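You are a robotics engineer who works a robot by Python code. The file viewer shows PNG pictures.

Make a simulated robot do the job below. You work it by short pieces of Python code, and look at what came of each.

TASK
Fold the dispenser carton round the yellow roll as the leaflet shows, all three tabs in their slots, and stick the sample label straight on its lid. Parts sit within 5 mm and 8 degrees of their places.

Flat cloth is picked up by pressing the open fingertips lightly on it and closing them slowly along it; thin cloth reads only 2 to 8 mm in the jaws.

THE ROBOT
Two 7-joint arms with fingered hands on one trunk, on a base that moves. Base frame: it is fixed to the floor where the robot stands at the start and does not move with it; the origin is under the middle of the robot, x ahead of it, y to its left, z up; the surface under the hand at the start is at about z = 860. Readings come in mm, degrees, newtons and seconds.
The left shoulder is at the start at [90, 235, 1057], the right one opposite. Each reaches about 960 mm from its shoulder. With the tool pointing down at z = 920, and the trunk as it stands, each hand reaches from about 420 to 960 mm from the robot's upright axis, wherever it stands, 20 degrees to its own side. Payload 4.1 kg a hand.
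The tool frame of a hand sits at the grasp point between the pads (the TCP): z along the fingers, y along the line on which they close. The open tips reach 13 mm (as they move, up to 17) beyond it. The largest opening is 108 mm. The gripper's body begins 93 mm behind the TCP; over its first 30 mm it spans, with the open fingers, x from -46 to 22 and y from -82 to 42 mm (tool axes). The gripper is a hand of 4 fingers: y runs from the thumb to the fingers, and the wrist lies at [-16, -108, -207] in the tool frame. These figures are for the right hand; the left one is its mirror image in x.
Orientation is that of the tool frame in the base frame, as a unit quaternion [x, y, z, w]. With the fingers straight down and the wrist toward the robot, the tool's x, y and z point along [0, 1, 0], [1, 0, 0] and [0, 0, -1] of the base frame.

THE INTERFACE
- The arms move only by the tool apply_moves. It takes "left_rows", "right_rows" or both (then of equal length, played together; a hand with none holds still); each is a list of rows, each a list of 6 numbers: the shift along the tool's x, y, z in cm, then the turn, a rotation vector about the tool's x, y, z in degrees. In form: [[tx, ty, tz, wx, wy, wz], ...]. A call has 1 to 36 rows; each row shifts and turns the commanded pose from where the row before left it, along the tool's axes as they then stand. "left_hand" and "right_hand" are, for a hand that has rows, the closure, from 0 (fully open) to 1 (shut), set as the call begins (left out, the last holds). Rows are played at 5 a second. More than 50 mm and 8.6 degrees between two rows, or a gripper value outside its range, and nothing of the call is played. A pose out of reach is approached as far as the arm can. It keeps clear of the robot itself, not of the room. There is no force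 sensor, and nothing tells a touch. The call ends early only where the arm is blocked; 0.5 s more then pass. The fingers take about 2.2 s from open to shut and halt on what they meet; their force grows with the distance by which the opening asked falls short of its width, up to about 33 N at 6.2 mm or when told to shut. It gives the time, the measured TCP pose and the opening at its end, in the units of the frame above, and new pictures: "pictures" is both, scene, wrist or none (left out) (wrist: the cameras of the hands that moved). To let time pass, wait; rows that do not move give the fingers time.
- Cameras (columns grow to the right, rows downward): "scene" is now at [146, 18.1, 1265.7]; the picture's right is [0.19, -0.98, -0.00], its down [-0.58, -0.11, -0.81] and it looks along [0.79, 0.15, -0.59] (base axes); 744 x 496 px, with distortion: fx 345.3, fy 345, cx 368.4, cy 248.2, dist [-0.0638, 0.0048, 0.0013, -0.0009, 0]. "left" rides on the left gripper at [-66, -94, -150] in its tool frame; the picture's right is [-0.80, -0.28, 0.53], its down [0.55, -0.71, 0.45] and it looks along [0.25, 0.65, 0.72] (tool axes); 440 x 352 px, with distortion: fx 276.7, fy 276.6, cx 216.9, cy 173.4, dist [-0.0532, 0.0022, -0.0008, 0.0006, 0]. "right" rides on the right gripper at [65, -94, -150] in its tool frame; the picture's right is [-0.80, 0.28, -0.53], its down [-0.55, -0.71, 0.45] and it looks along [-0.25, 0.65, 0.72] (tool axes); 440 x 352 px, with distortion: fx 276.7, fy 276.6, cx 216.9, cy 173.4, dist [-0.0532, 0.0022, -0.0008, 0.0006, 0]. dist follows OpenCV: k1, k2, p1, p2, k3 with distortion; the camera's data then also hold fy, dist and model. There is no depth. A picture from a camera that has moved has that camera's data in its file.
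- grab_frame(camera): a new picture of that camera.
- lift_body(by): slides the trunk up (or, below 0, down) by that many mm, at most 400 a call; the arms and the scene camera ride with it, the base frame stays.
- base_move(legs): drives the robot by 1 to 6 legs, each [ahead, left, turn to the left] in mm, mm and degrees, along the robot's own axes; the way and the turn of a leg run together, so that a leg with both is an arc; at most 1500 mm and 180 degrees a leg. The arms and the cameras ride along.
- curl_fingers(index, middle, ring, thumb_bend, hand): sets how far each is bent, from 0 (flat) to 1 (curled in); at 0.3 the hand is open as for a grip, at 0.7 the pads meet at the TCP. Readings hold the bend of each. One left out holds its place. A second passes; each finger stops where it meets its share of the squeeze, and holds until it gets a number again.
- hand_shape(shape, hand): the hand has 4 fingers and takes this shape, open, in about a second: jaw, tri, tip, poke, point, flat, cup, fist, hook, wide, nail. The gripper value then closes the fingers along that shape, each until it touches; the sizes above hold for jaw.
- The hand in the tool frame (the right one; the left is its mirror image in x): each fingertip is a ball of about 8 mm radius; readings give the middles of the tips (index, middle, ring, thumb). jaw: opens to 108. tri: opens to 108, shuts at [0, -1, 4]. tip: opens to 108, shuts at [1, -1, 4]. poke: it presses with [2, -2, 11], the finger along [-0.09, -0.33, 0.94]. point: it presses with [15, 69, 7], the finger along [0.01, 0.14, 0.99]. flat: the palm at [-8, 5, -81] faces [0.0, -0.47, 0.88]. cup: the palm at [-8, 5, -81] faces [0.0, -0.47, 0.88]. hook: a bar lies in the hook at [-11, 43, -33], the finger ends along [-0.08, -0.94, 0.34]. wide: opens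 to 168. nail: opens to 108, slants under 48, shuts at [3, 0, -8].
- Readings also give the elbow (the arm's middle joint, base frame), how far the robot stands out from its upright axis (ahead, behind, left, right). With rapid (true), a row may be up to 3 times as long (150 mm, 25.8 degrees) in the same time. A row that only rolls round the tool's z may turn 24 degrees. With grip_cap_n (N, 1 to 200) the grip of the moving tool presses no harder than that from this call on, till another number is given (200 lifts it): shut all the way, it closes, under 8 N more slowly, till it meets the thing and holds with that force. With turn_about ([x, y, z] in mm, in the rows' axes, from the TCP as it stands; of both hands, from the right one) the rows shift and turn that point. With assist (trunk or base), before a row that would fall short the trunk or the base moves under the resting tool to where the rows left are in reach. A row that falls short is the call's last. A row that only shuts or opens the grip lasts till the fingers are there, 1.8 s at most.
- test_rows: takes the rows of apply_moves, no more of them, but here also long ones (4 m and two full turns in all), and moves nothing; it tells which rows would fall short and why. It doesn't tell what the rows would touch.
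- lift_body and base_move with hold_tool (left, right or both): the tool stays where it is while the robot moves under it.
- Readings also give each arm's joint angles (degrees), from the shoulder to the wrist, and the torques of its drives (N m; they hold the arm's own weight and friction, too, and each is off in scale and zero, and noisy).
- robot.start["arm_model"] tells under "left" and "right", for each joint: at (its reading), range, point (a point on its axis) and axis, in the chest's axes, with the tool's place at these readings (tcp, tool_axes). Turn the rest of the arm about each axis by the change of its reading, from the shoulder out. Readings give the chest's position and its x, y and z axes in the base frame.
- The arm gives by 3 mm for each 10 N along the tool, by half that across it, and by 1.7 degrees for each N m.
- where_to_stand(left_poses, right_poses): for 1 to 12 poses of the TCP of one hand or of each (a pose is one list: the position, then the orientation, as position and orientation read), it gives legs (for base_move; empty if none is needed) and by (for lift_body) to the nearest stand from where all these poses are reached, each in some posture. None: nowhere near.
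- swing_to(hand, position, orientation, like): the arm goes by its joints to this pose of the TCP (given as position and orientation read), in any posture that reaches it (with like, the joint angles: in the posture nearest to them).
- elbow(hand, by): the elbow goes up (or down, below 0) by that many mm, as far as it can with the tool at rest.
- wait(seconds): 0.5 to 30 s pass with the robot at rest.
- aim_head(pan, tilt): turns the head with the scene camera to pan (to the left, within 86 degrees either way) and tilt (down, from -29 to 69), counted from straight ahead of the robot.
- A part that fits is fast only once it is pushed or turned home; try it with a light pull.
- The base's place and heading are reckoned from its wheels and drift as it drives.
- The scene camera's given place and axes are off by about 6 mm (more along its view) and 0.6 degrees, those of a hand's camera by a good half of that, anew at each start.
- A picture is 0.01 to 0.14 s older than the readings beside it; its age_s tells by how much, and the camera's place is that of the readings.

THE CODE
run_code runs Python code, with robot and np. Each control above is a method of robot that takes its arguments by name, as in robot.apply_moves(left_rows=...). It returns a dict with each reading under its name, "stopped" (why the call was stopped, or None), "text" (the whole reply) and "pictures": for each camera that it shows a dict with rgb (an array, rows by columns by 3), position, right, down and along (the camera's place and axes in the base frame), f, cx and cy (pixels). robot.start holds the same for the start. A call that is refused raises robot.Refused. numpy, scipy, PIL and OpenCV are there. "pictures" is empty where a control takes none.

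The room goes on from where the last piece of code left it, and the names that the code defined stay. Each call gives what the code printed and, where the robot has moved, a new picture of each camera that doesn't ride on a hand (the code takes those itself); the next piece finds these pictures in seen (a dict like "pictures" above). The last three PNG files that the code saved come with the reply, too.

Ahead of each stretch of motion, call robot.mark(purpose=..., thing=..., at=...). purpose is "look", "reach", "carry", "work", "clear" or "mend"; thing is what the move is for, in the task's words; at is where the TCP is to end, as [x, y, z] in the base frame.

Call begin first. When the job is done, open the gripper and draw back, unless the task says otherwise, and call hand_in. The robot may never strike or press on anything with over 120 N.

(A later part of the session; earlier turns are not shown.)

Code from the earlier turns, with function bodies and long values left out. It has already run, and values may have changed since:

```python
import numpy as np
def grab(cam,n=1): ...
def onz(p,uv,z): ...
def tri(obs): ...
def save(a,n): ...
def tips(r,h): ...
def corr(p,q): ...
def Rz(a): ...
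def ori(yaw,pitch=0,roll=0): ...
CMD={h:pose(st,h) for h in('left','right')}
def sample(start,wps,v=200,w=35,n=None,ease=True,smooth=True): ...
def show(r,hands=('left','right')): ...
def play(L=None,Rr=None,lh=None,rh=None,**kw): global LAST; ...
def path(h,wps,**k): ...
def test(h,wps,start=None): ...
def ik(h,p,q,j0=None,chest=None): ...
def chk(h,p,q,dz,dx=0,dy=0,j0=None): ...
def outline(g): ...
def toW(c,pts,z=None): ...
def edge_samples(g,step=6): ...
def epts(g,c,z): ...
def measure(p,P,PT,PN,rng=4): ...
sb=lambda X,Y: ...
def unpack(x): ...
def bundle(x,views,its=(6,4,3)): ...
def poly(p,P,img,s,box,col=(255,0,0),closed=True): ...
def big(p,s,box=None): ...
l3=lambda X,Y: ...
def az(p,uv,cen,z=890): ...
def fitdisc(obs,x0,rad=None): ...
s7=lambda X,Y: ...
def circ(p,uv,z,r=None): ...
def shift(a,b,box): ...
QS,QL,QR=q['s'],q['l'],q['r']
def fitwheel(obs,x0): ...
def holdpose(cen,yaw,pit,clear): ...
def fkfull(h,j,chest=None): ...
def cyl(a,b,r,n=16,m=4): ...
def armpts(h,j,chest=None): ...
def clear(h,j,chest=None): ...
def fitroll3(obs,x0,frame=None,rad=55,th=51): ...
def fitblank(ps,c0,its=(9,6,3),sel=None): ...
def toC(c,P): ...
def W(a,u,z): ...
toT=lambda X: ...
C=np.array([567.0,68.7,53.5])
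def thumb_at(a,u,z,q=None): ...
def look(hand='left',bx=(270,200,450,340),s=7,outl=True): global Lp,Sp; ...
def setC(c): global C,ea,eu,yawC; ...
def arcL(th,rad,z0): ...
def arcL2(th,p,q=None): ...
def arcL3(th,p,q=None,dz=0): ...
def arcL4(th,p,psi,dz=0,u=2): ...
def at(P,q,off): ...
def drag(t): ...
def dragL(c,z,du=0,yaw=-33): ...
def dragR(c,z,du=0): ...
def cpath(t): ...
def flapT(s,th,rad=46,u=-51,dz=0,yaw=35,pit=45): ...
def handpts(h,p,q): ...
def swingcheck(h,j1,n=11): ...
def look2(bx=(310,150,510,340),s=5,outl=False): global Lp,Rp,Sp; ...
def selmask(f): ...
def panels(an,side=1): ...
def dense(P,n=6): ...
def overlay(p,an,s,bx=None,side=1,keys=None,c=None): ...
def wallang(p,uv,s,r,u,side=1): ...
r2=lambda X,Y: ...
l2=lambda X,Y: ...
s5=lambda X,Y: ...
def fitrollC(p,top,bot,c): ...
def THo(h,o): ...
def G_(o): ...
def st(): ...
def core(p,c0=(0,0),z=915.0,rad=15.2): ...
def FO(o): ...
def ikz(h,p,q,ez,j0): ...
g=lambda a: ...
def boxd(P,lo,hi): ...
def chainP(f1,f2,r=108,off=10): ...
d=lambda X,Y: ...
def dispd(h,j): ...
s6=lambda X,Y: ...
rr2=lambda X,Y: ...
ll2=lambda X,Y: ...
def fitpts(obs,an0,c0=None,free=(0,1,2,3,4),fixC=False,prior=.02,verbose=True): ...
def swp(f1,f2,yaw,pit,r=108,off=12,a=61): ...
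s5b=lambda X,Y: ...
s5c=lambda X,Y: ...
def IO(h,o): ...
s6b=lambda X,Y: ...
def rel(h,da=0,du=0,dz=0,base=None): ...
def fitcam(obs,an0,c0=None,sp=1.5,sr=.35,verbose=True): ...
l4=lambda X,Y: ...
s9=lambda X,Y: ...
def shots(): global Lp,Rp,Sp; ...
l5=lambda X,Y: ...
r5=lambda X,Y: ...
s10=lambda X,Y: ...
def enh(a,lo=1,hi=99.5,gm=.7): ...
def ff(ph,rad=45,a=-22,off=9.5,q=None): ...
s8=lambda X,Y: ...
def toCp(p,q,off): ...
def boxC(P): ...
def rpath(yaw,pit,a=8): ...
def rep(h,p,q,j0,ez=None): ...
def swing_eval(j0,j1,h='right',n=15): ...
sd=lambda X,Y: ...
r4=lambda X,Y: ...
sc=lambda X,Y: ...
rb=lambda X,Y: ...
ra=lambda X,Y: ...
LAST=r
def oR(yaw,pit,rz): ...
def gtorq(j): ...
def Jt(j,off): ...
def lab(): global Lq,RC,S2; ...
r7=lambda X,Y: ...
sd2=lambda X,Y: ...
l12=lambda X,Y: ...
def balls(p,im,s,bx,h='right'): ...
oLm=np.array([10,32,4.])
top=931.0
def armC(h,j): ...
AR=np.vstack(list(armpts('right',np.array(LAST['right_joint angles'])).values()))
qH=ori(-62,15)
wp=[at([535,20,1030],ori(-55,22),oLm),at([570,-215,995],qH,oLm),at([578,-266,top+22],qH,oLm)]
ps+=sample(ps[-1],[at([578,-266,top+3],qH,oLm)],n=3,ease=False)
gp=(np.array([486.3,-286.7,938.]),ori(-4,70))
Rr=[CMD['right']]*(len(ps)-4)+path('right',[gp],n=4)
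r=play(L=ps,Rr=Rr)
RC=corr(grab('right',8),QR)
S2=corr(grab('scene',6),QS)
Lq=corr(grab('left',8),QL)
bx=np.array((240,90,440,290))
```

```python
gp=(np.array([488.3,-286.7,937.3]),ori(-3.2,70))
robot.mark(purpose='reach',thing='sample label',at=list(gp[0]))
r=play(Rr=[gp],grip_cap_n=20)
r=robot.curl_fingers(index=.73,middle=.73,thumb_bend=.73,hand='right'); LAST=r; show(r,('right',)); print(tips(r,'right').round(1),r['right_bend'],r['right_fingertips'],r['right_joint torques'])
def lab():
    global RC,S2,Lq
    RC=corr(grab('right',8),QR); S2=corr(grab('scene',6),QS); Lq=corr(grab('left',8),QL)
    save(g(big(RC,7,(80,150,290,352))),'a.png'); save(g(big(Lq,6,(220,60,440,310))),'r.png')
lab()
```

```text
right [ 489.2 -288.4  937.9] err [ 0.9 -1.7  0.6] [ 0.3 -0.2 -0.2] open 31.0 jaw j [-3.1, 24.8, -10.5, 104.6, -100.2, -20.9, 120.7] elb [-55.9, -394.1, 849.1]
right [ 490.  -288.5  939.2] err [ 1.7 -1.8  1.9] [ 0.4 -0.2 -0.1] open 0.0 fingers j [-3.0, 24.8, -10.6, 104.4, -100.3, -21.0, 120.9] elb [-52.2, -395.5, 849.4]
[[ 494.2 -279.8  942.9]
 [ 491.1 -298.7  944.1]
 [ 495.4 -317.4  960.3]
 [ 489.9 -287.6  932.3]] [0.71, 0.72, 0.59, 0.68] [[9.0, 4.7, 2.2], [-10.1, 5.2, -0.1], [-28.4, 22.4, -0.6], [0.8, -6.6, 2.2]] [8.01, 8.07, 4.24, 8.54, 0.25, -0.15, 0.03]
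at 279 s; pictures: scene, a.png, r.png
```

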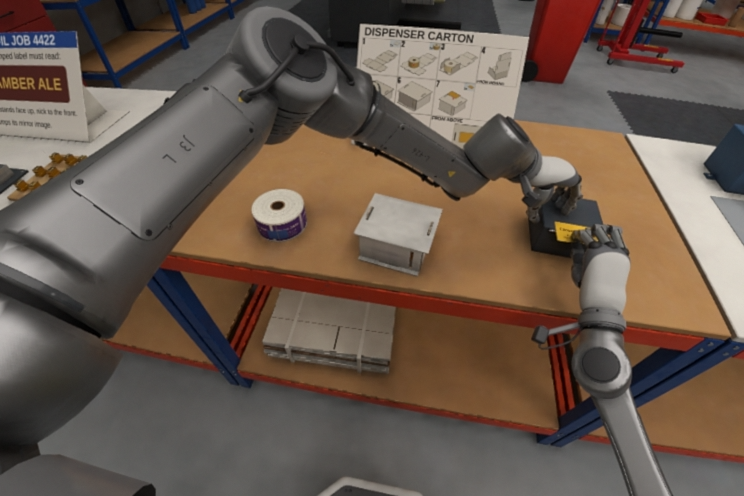

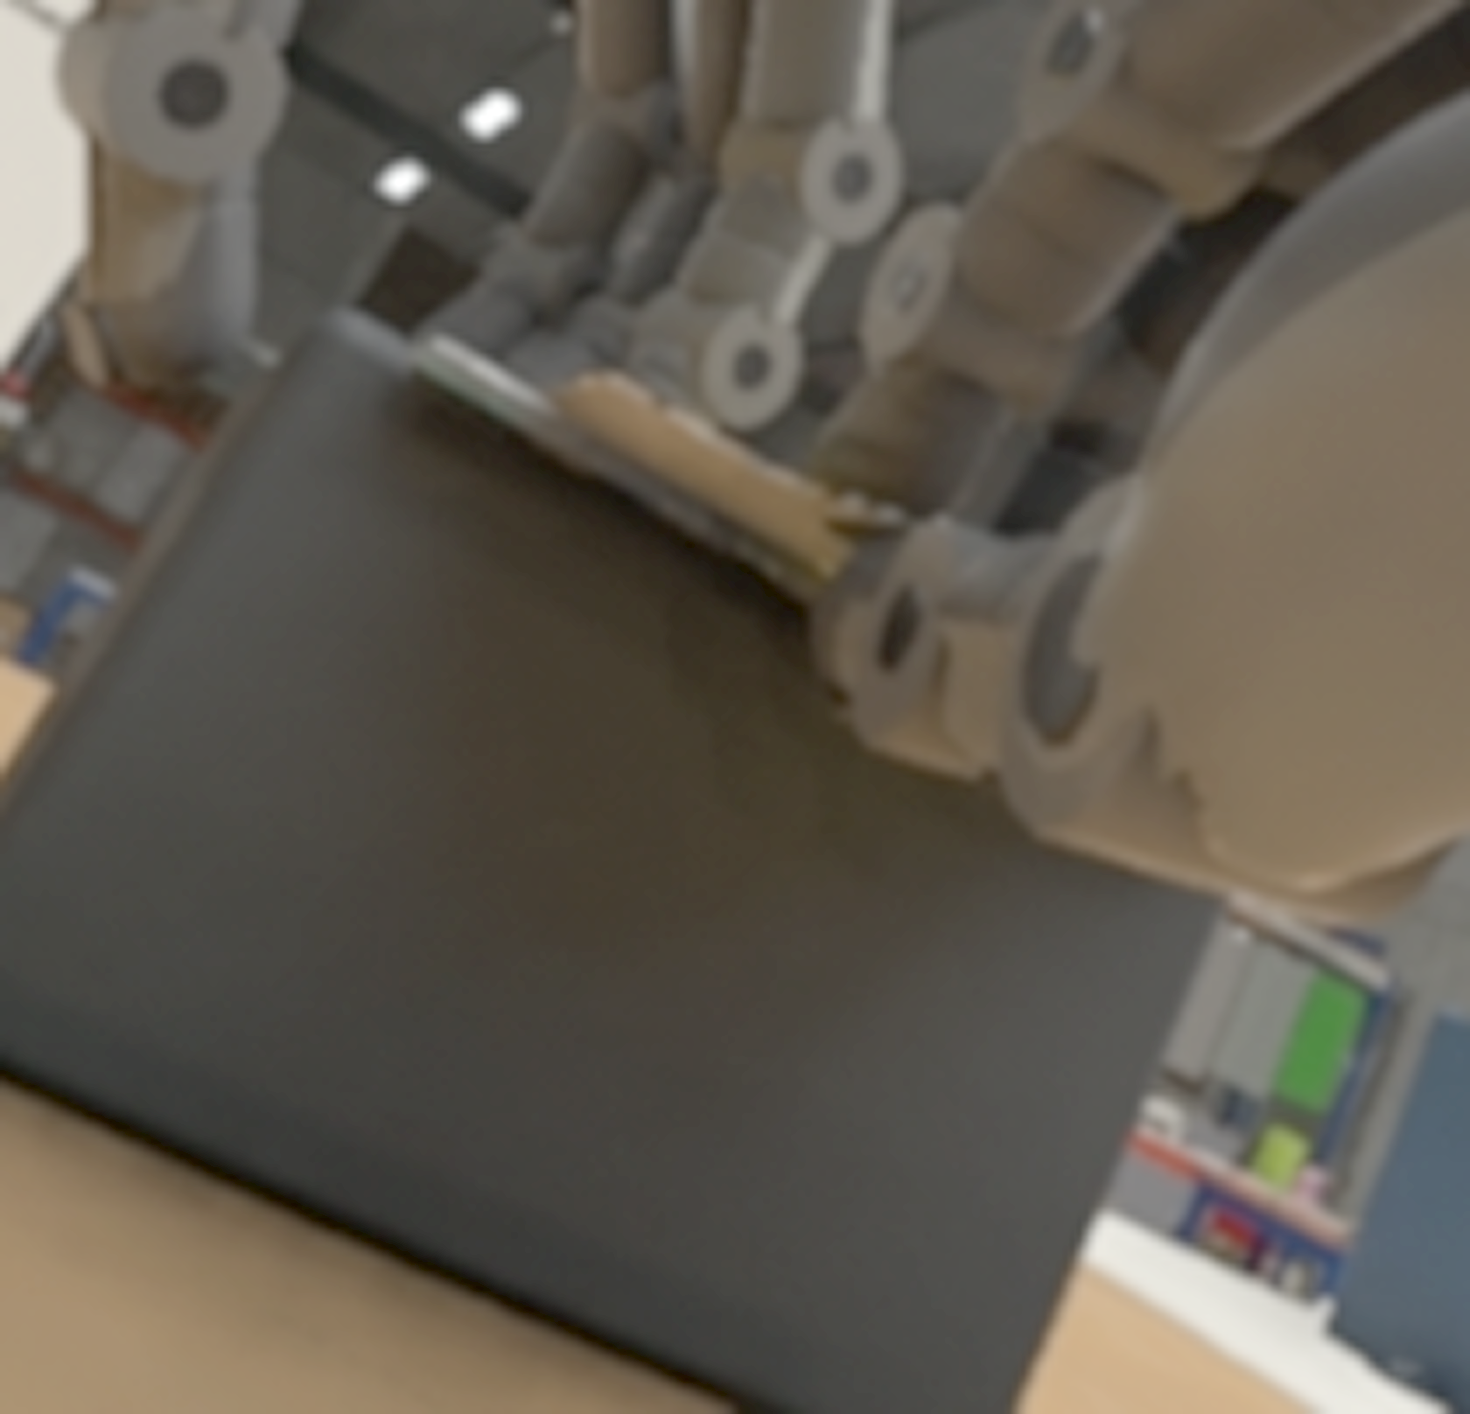

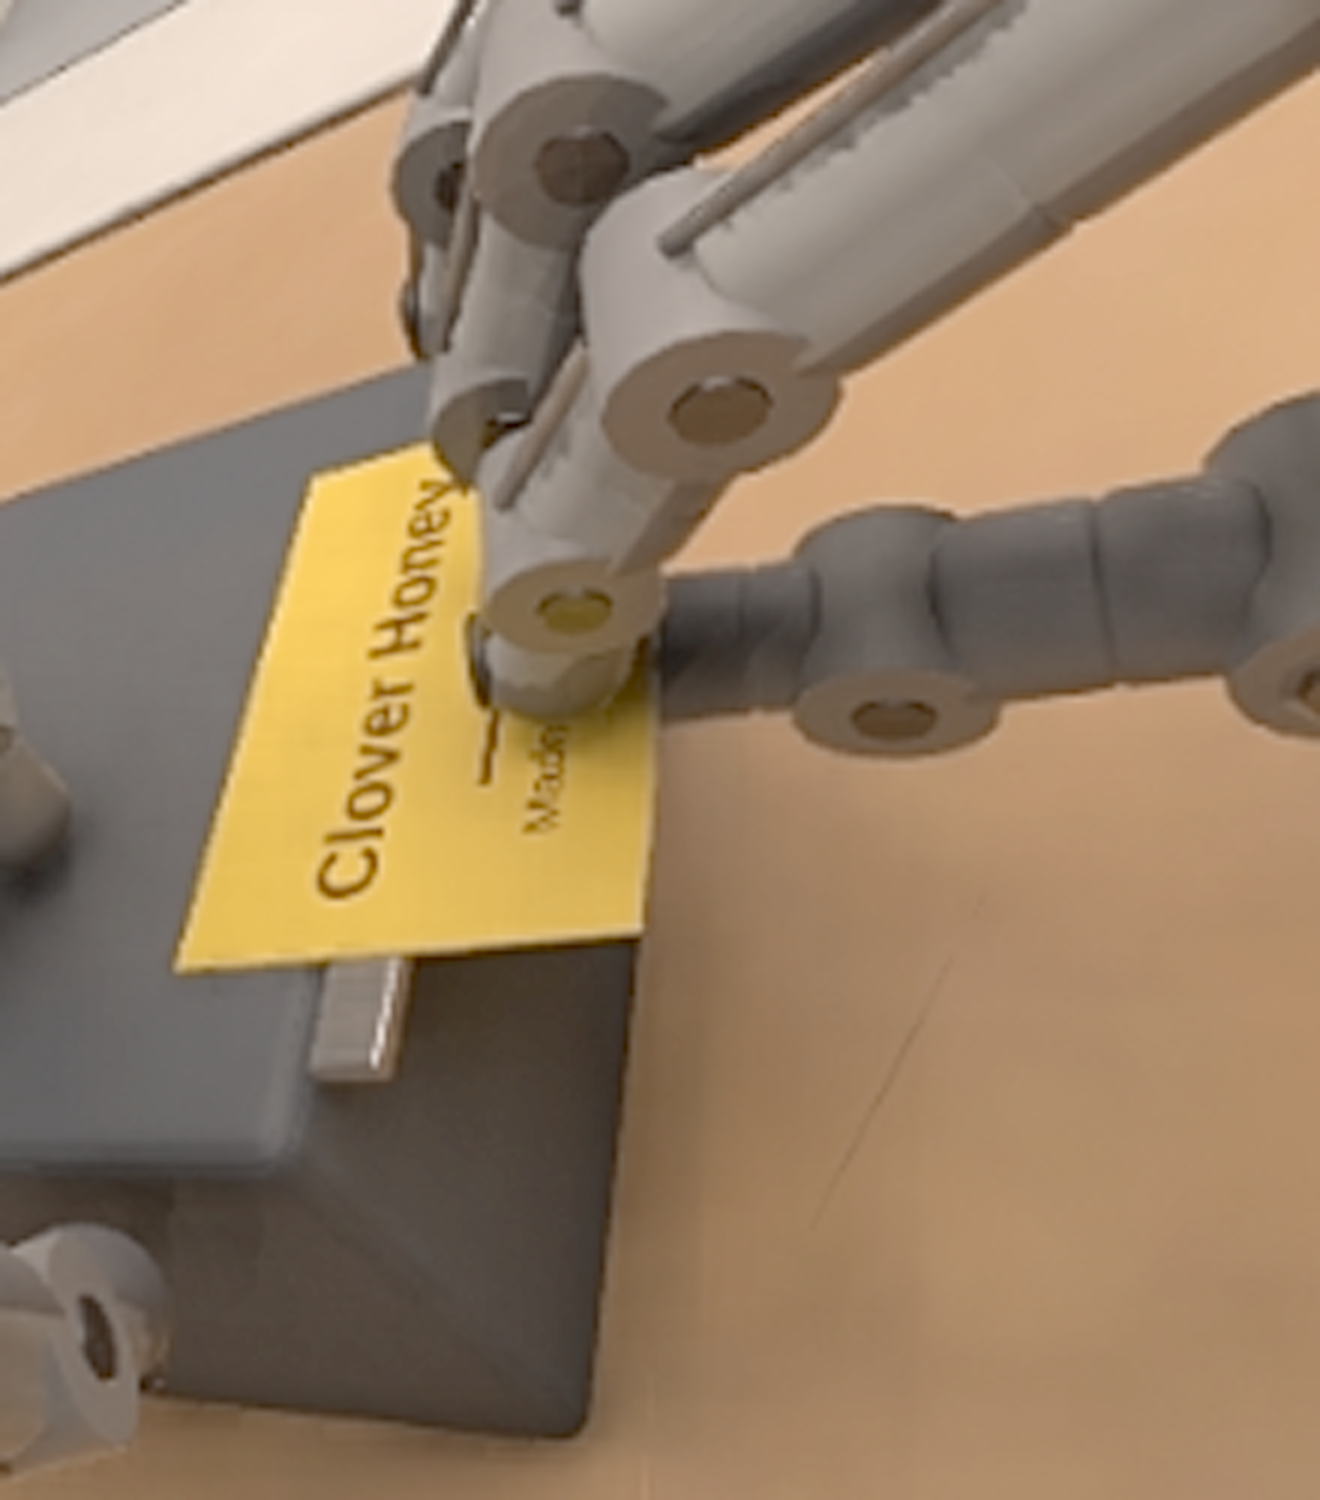

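```python
d=np.array([-np.cos(np.radians(-3.2)),-np.sin(np.radians(-3.2)),0])
p0,q0=CMD['right']
w=[(p0+d*s+[0,0,s*.42],q0) for s in(2,4,6,8.5)]
robot.mark(purpose='work',thing='draw the sample label off its dispenser',at=list(w[-1][0]))
r=play(Rr=w); print(tips(r,'right').round(1),r['right_bend'],r['right_fingertips'],r['right_joint torques']); lab()
```

```text
right [ 485.9 -287.1  940.4] err [ 6.1 -0.9 -0.5] [ 0.3 -0.1 -0.1] open 0.0 fingers j [-3.7, 24.5, -10.2, 105.7, -99.5, -20.5, 119.5] elb [-57.4, -392.1, 843.9]
[[ 489.5 -279.1  943.9]
 [ 487.7 -298.   944.5]
 [ 491.3 -316.   961.5]
 [ 486.1 -285.6  932.9]] [0.72, 0.72, 0.59, 0.7] [[8.2, 4.3, 1.8], [-10.8, 4.7, 0.9], [-28.4, 22.4, -0.6], [1.5, -7.0, 2.6]] [5.14, 6.79, 4.31, 12.66, -0.16, -1.03, 0.1]
at 280 s; pictures: scene, a.png, r.png
```

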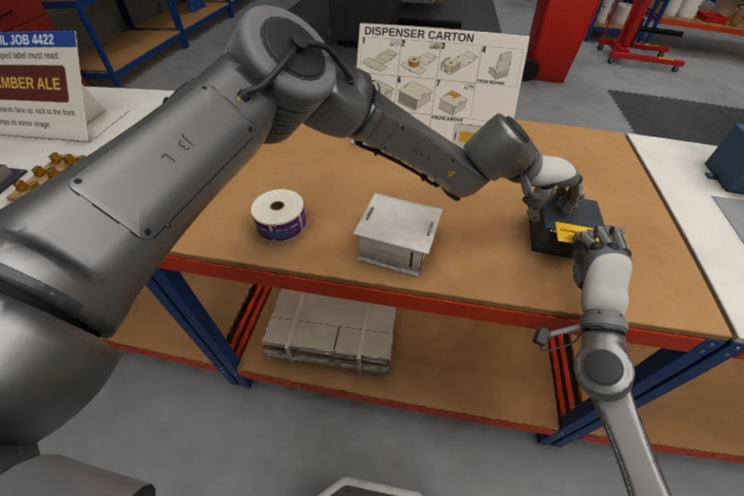

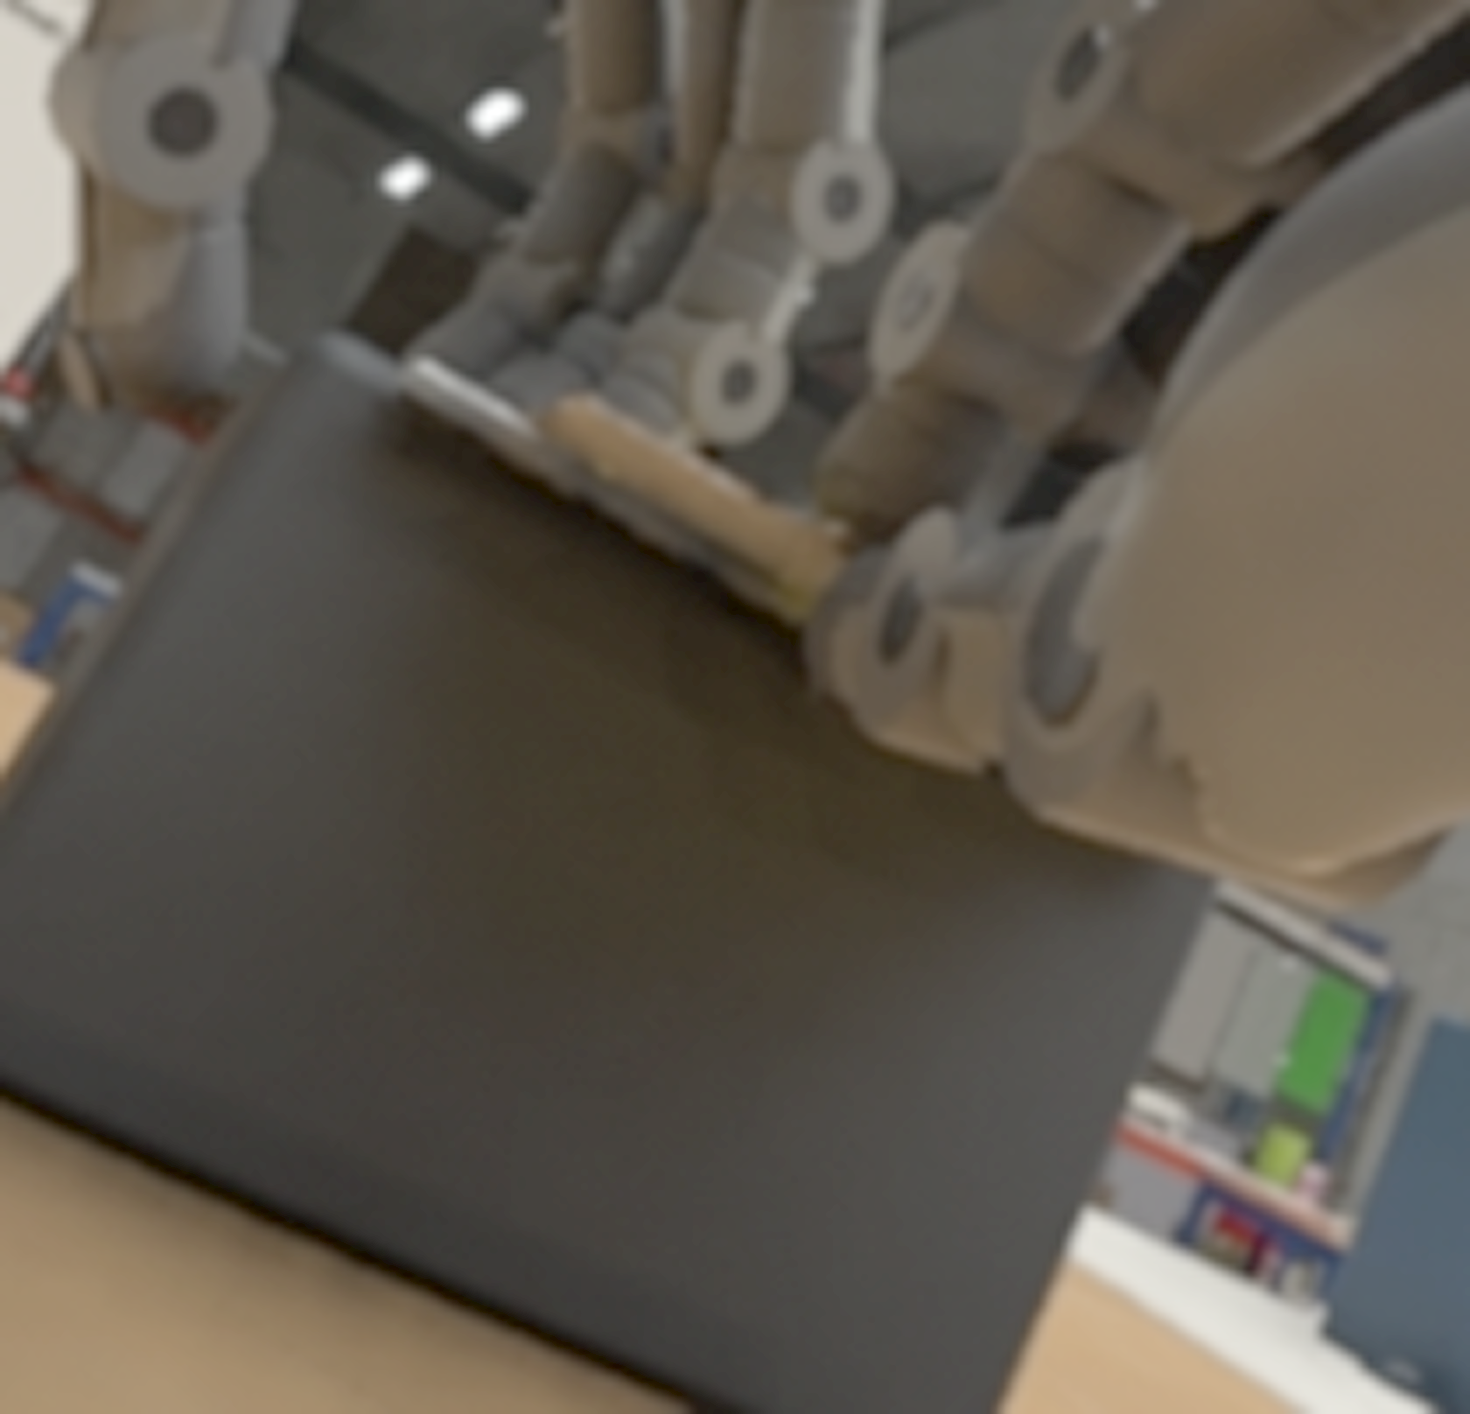

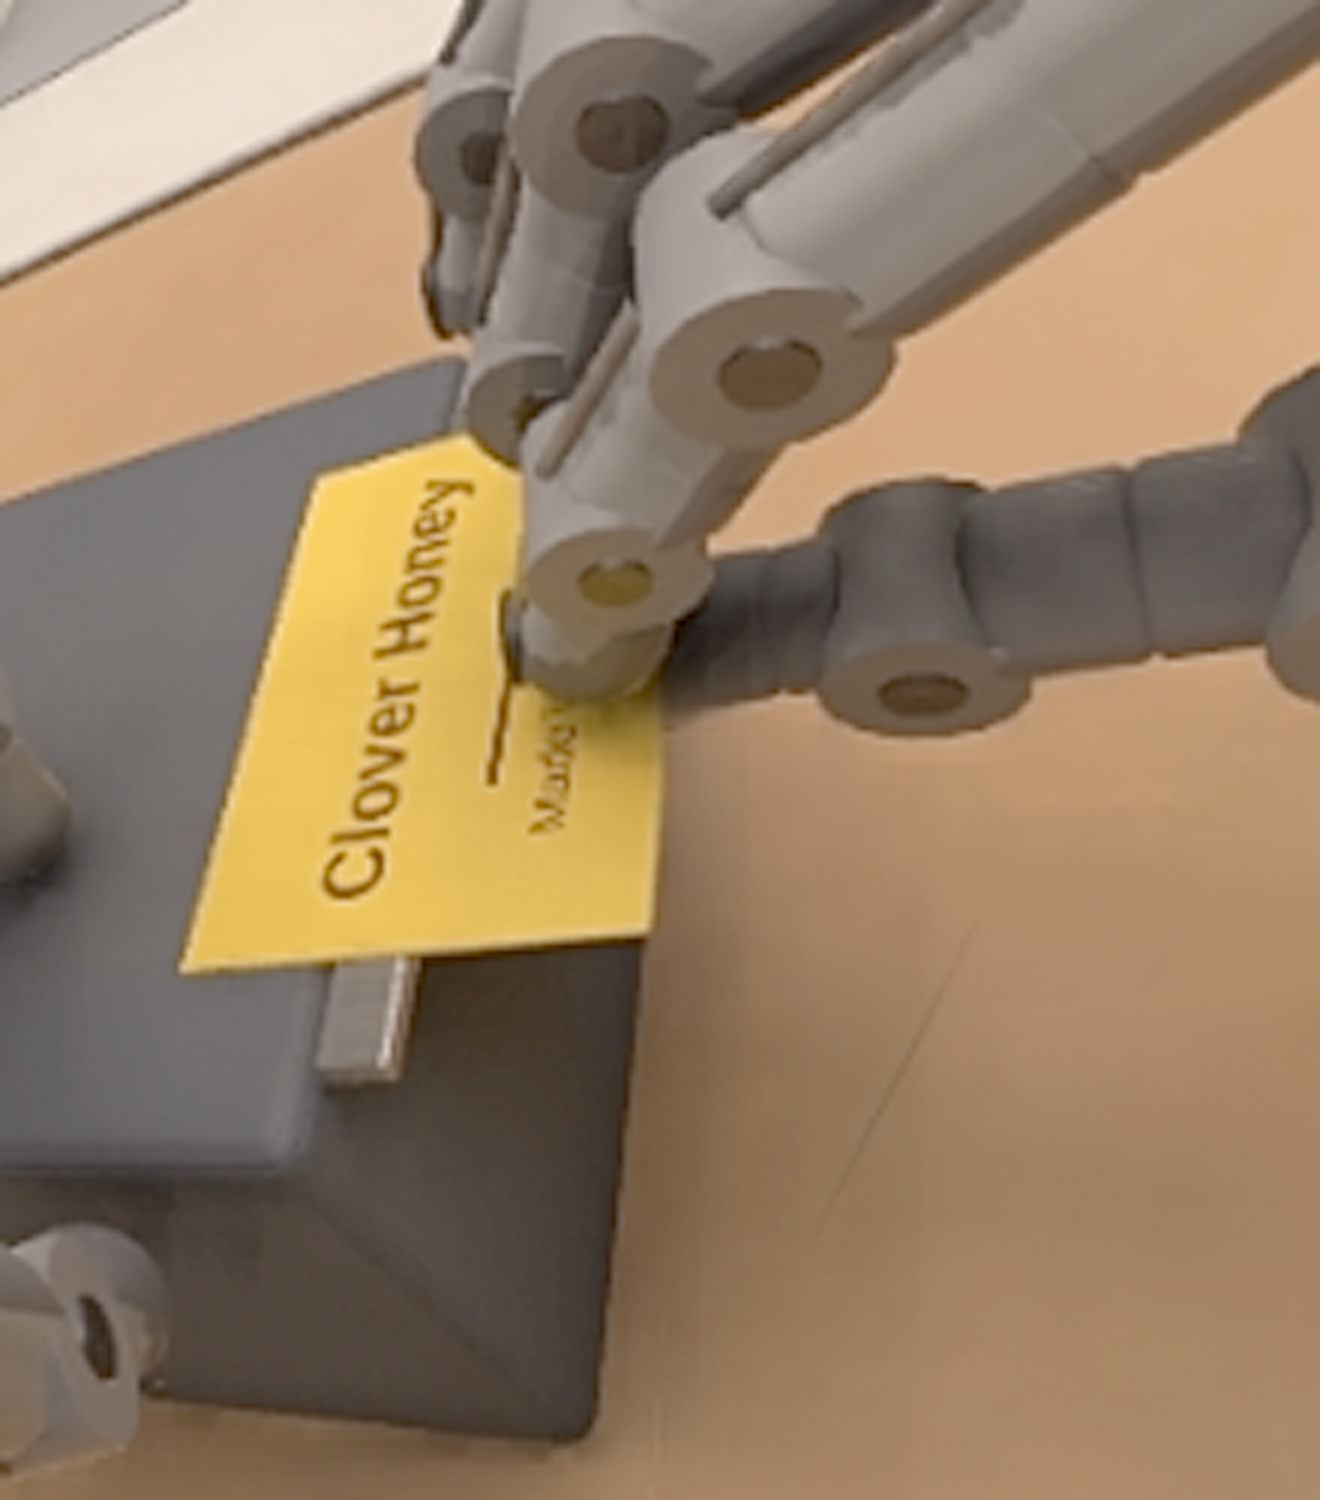

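```python
D=[('free',[90.9,44,-121.6,98.8,70,23.7,16.8],[25.2,8.45,8.53,-1.75,-0.52,1.06,0.07]),
('s3',[4.1,30.0,-21.4,112.4,-49.9,-41.3,88.3],[16.21,8.04,5.83,13.99,-2.19,1.5,0.43]),
('s4',[5.2,34.5,-23.2,114.1,-44.6,-41.7,84.1],[12.94,10.46,8.26,9.6,-1.62,0.25,0.13]),
('free',[-3.4,31.2,-12.1,104.1,-104.2,-21.5,131.0],[8.79,10.76,5.16,8.04,0.41,-0.71,-0.07]),
('free',[-3.5,24.0,-10.2,105.1,-99.9,-20.8,119.5],[7.7,7.73,3.76,9.24,0.06,-0.56,0.13]),
('pinch',[-3.0,24.8,-10.6,104.4,-100.3,-21.0,120.9],[8.01,8.07,4.24,8.54,0.25,-0.15,0.03]),
('pull',[-3.7,24.5,-10.2,105.7,-99.5,-20.5,119.5],[5.14,6.79,4.31,12.66,-0.16,-1.03,0.1])]
def feats(j):
    p,q,P,Ax=fkfull('right',j); gv=np.array([0,0,9.81])
    pts=[((P[2]+P[3])/2,3),(P[3],3),((P[3]+P[5])/2,4),(P[5],5),(p+q.apply([-10,-60,-140]),7)]
    return np.array([[Ax[i]@np.cross((c_-P[i])/1000,gv) if i<n else 0 for c_,n in pts] for i in range(7)])
from scipy.optimize import nnls
wt=np.array([1,1,1,1,4,4,4])
A=np.vstack([feats(j)*wt[:,None] for n,j,t in D if n=='free']); b=np.concatenate([np.array(t)*wt for n,j,t in D if n=='free'])
m,_=nnls(A,b); print(m.round(2))
for n,j,t in D:
    res=np.array(t)-feats(j)@m; J=Jt(j,[0,0,2]); F=-np.linalg.lstsq(J*wt[:,None],res*wt,rcond=None)[0]
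    print(n,res.round(2),'F',F.round(1))
Lq=corr(grab('left',24),QL); save(g(big(Lq,16,(285,140,365,205))),'r.png')
RC=corr(grab('right',24),QR); save(g(big(RC,16,(150,195,230,260))),'a.png')
```

```text
[0.   3.19 1.74 0.   1.5 ]
free [-1.46  0.7   0.41 -0.06 -0.11  0.01 -0.01] F [ 1.   1.2 -0.3]
s3 [ 5.29 -0.45  0.76  6.69 -1.33  1.17  0.33] F [  4.2  -3.3 -10.1]
s4 [ 1.74  0.75  2.54  2.58 -0.74 -0.08  0.04] F [ 2.8  1.7 -5.2]
free [ 0.43  1.71  0.07  0.42 -0.02  0.07 -0.16] F [-0.6  0.  -0.2]
free [-0.67  0.8  -0.25  1.26 -0.18  0.03  0.04] F [ 4.4 -0.7 -0.9]
pinch [-0.56  0.9   0.08  0.59 -0.01  0.46 -0.06] F [ 0.9 -1.   0.6]
pull [-3.13 -0.29  0.24  4.71 -0.41 -0.44  0.01] F [18.  -0.7 -3.8]
at 280 s; pictures: r.png, a.png
```

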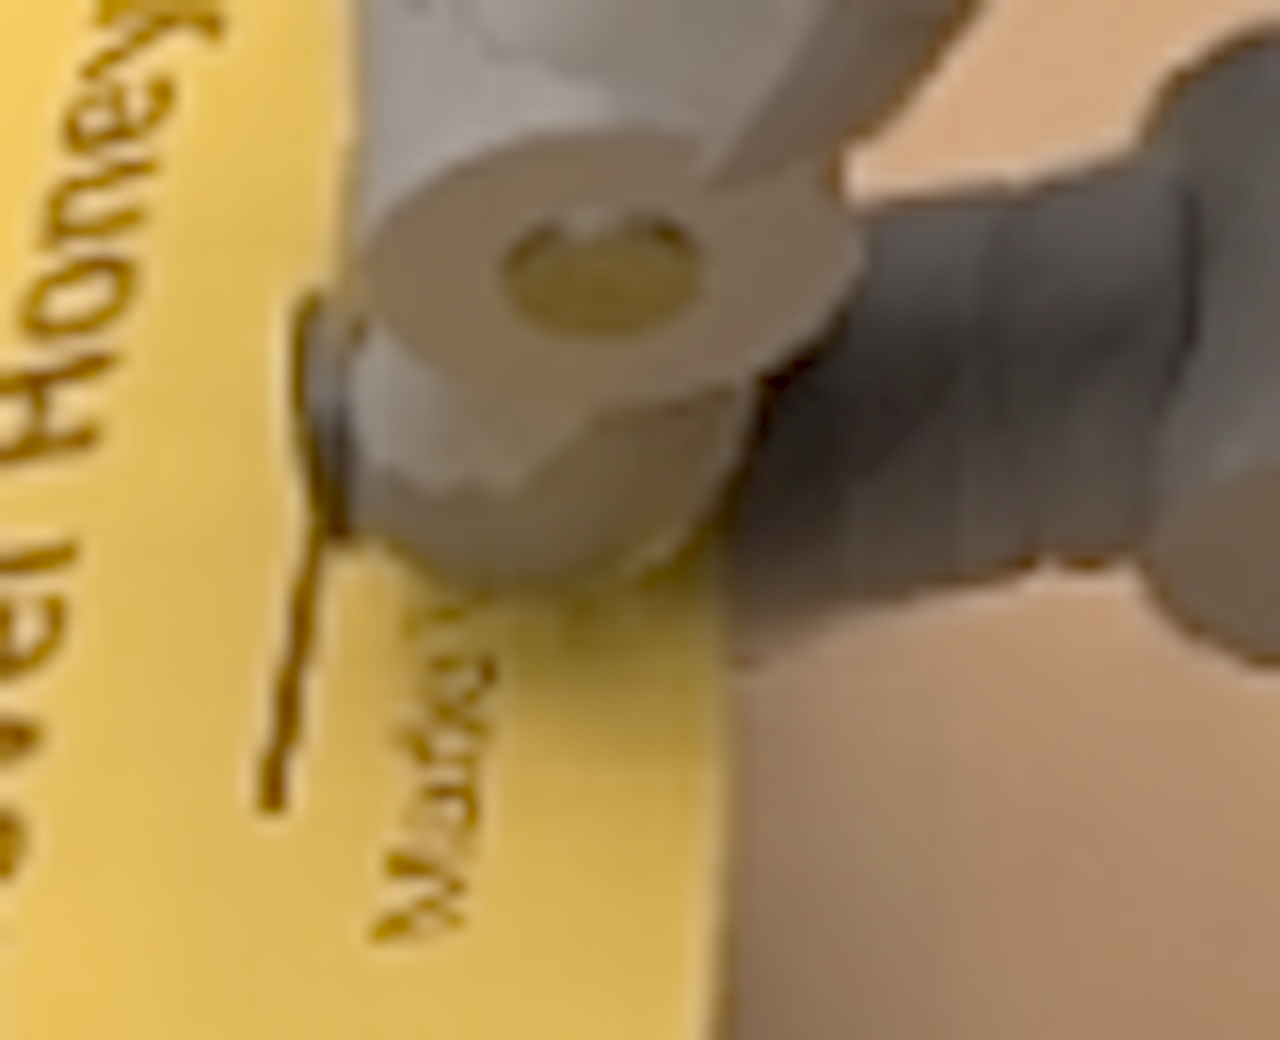

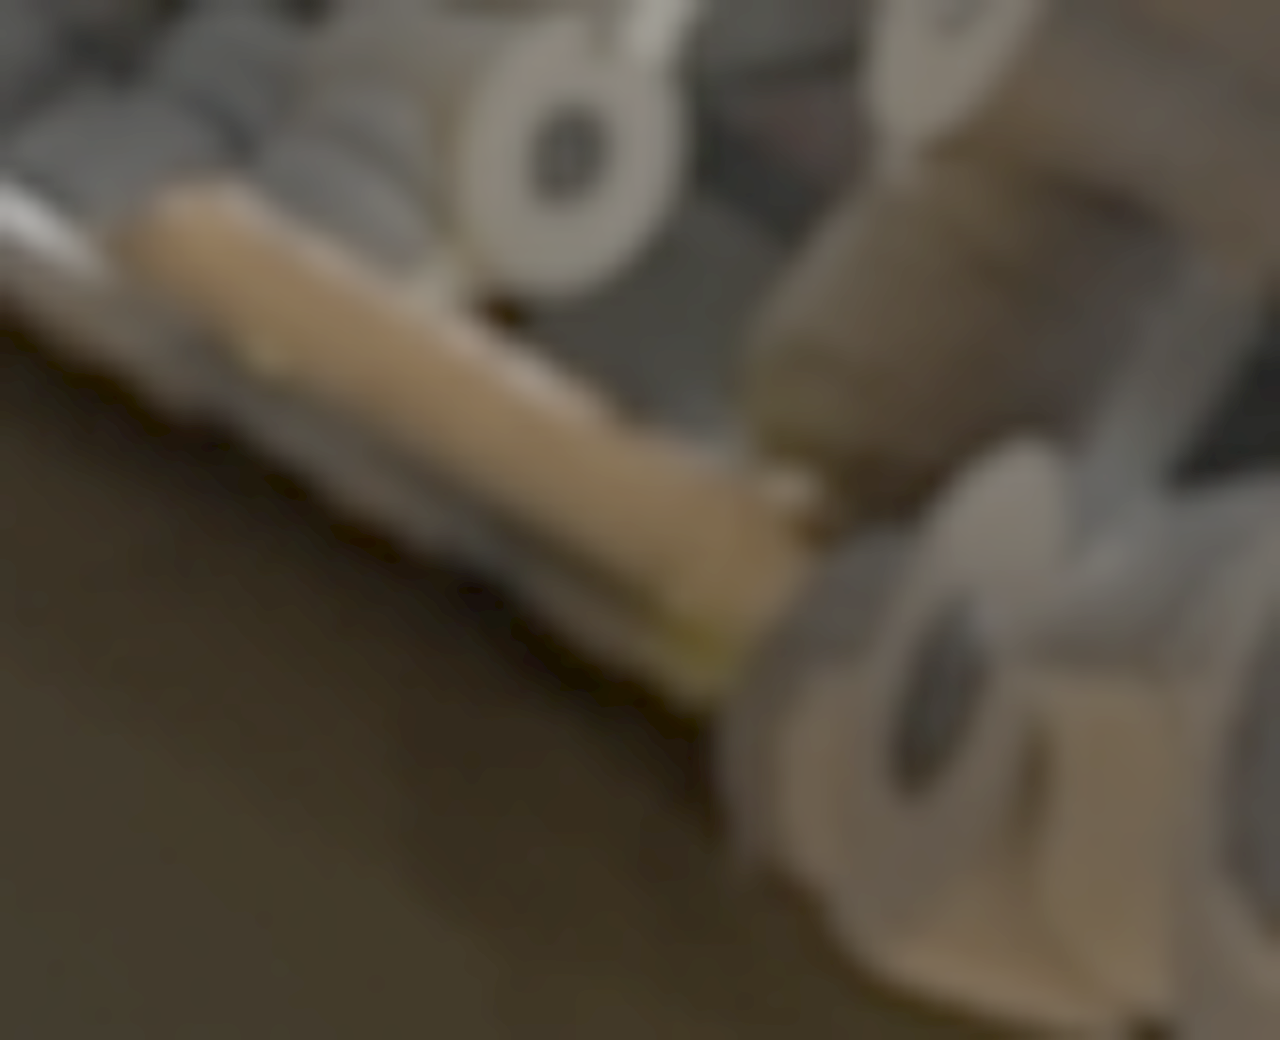

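```python
import inspect
lab()
print(LAST['text'])
```

```text
time_s: 280.1
left_position: [555.8, -244.3, 939.5]
left_orientation: [0.961, 0.24, 0.036, 0.134]
left_opening: 44.1
left_shape: jaw
left_bend: [0.55, 0.55, 0.54, 0.53]
left_fingertips: [[-8.7, 28.1, 3.6], [8.9, 27.8, 3.3], [27.7, 30.5, 0.3], [2.1, -29.7, 3.1]]
left_joint angles: [98.2, 14.9, -115.6, 71.6, 18.4, -2.9, 97.8]
left_joint torques: [18.99, 4.87, 2.29, -2.14, 0.15, -0.62, -0.17]
left_elbow: [341.4, 178.9, 1249.9]
right_position: [485.9, -287.1, 940.4]
right_orientation: [0.596, 0.561, 0.396, 0.416]
right_opening: 0.0
right_shape: fingers
right_bend: [0.72, 0.72, 0.59, 0.7]
right_fingertips: [[8.2, 4.3, 1.8], [-10.8, 4.7, 0.9], [-28.4, 22.4, -0.6], [1.5, -7.0, 2.6]]
right_joint angles: [-3.7, 24.5, -10.2, 105.7, -99.5, -20.5, 119.5]
right_joint torques: [5.14, 6.79, 4.31, 12.66, -0.16, -1.03, 0.1]
right_elbow: [-57.4, -392.1, 843.9]
right joints allow a turn about the tool's z of: [50.0, -310.0]
trunk travel left (down, up): [-706.0, 234.0]
robot x, y, heading: [-132.5, 1.2, 0.2]
stands out: [747.0, 289.0, 308.0, 467.0]
chest position: [-128.5, 0.4, 1198.1]
chest axes: [[1.0, -0.0011, -0.0043], [0.0011, 1.0, 0.0007], [0.0043, -0.0007, 1.0]]
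head pan, tilt: [11.1, 48.9]
at 280 s; pictures: a.png, r.png
```

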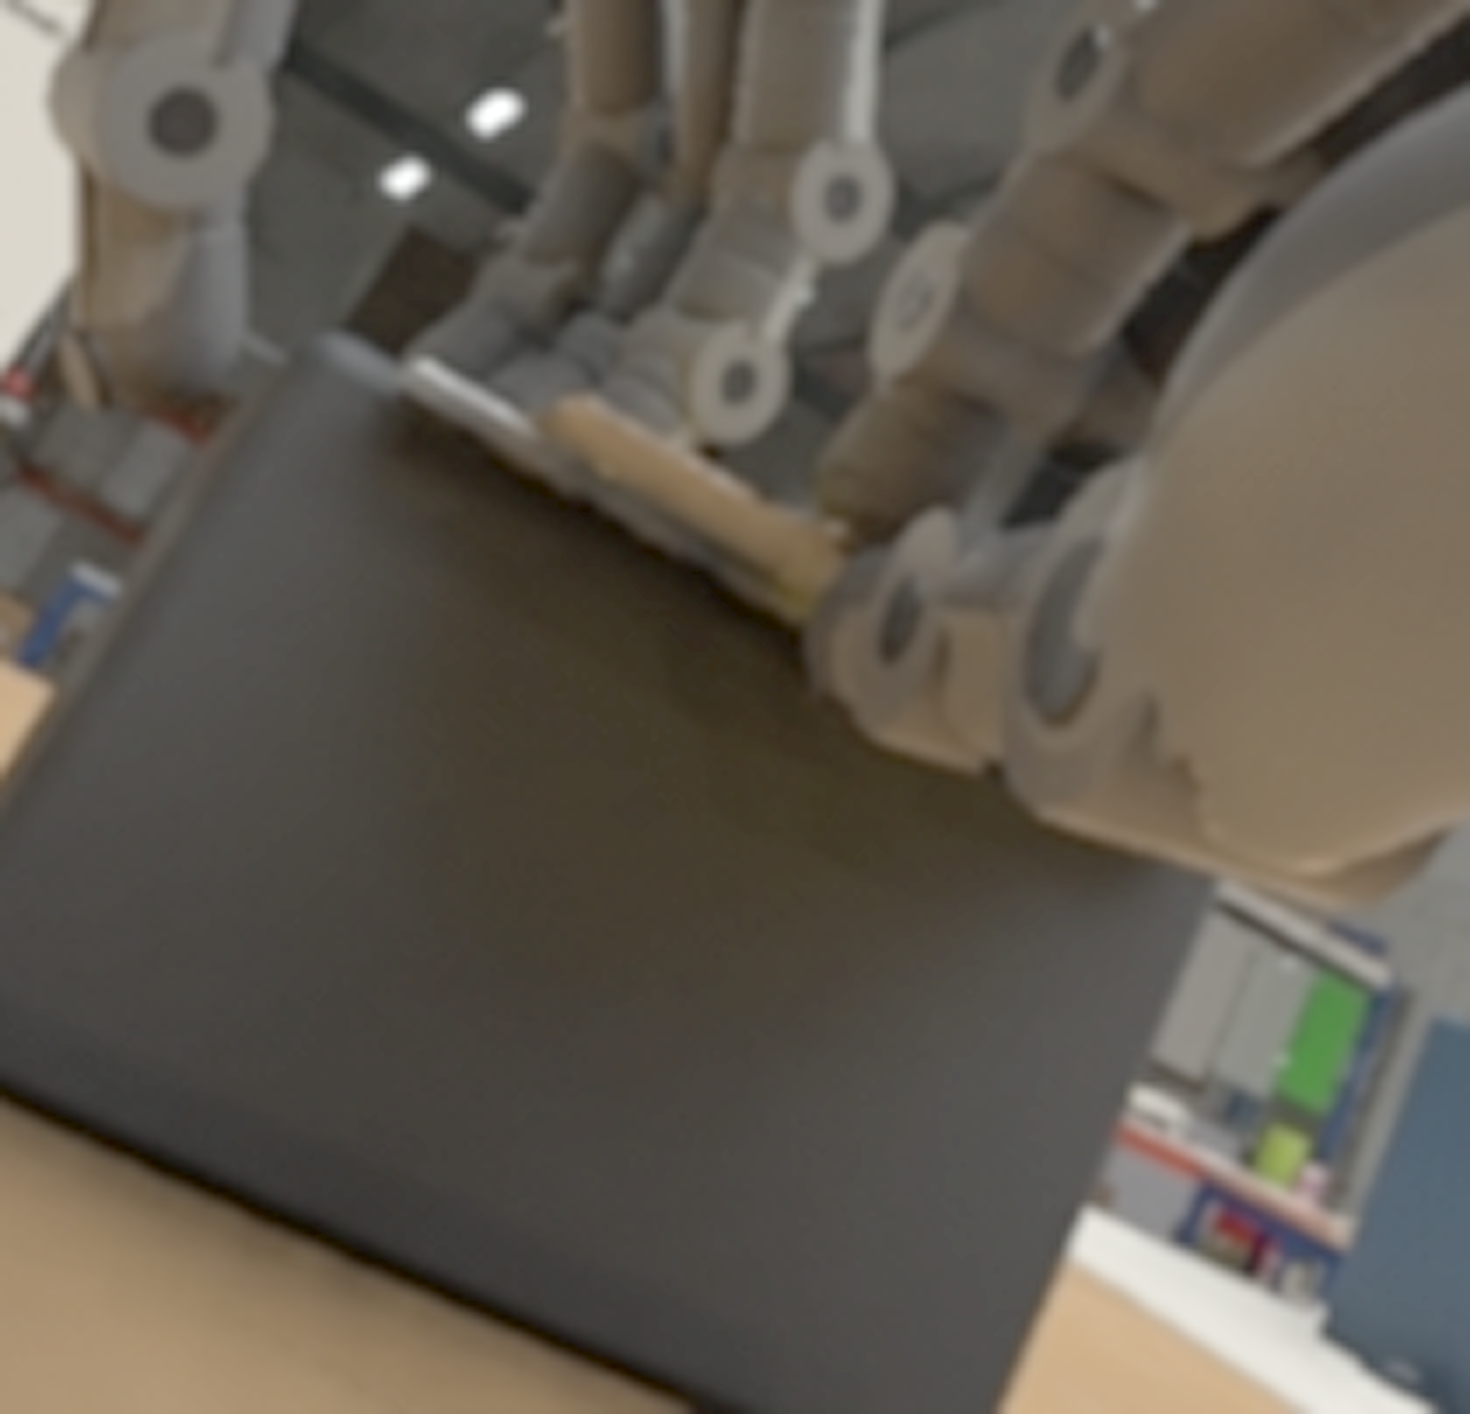

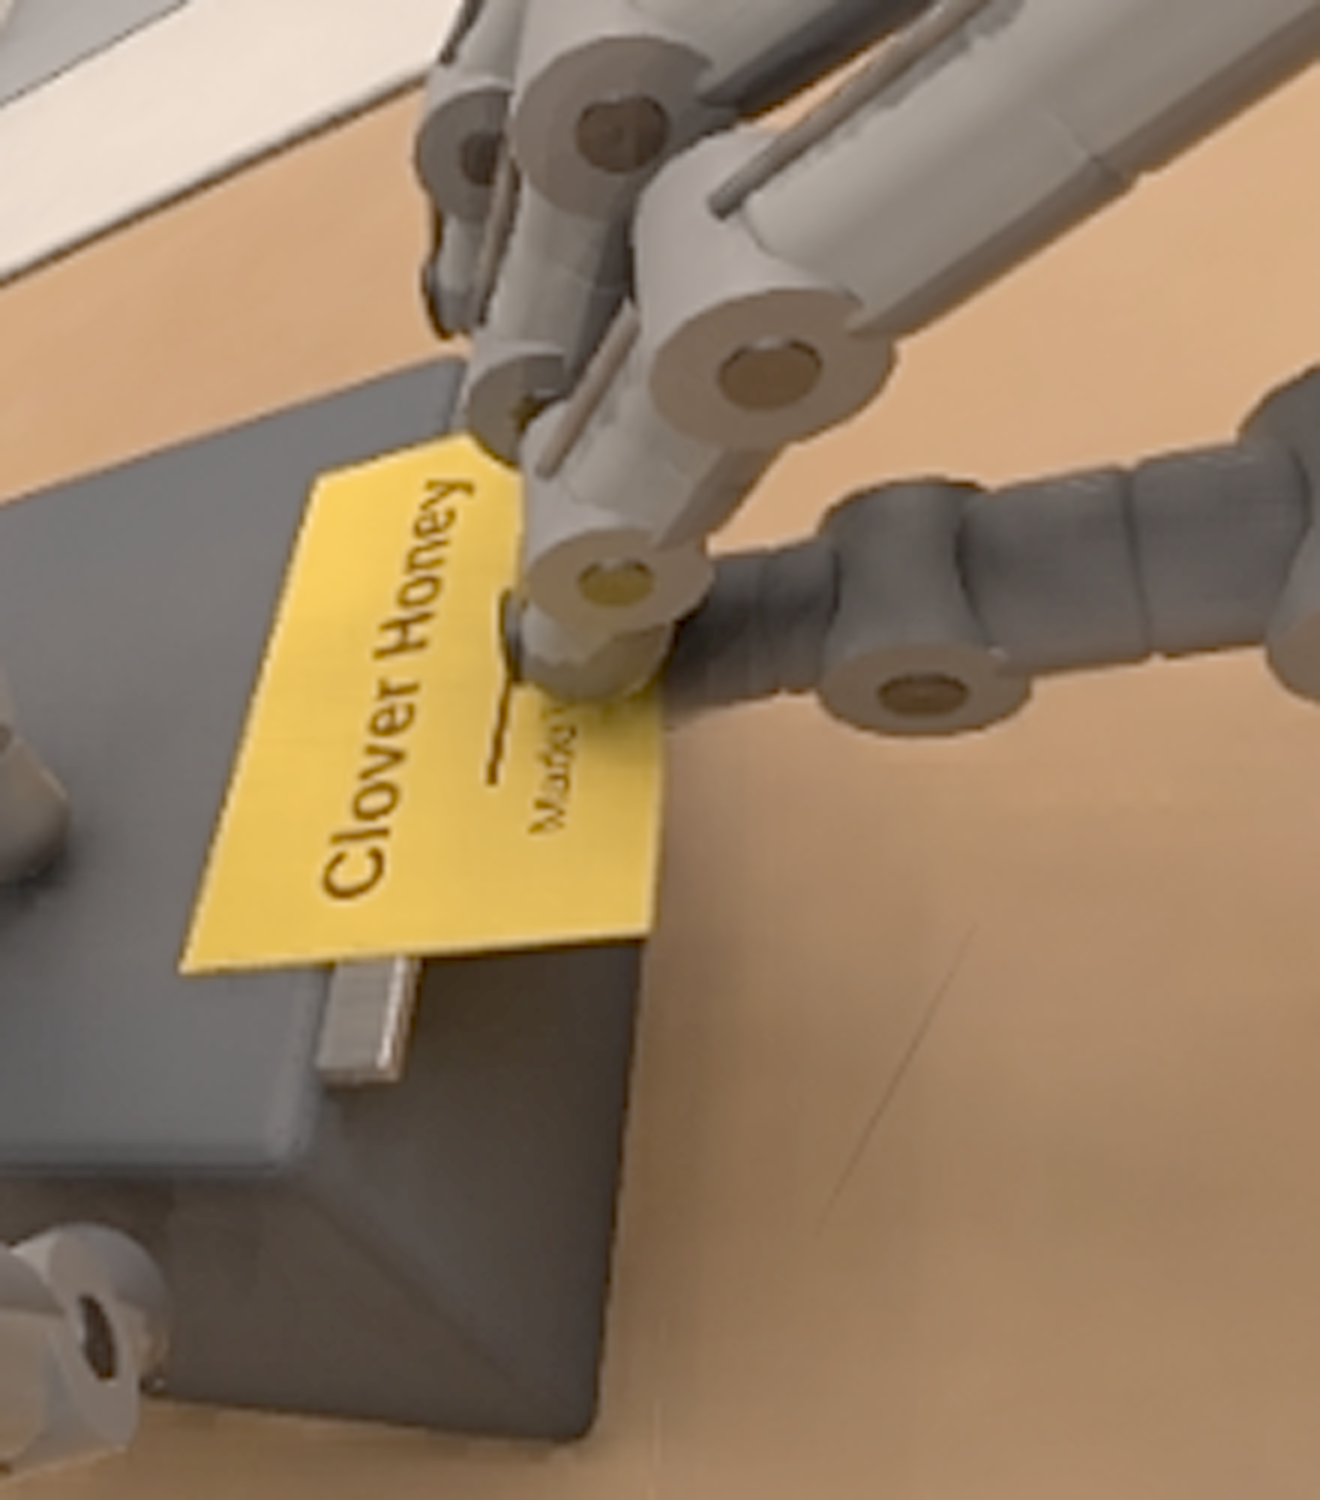

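```python
import os,glob
print(sorted(glob.glob('*.png')))
p=grab('scene',4)
save(big(p,2),'s.png')
save(big(grab('left',4),3),'l.png')
```

```text
['a.png', 'b.png', 'blank.png', 'disp.png', 'hands.png', 'l.png', 'leaf.png', 'o1.png', 'r.png', 'rolls.png', 's.png', 'z.png']
at 280 s; pictures: s.png, l.png
```

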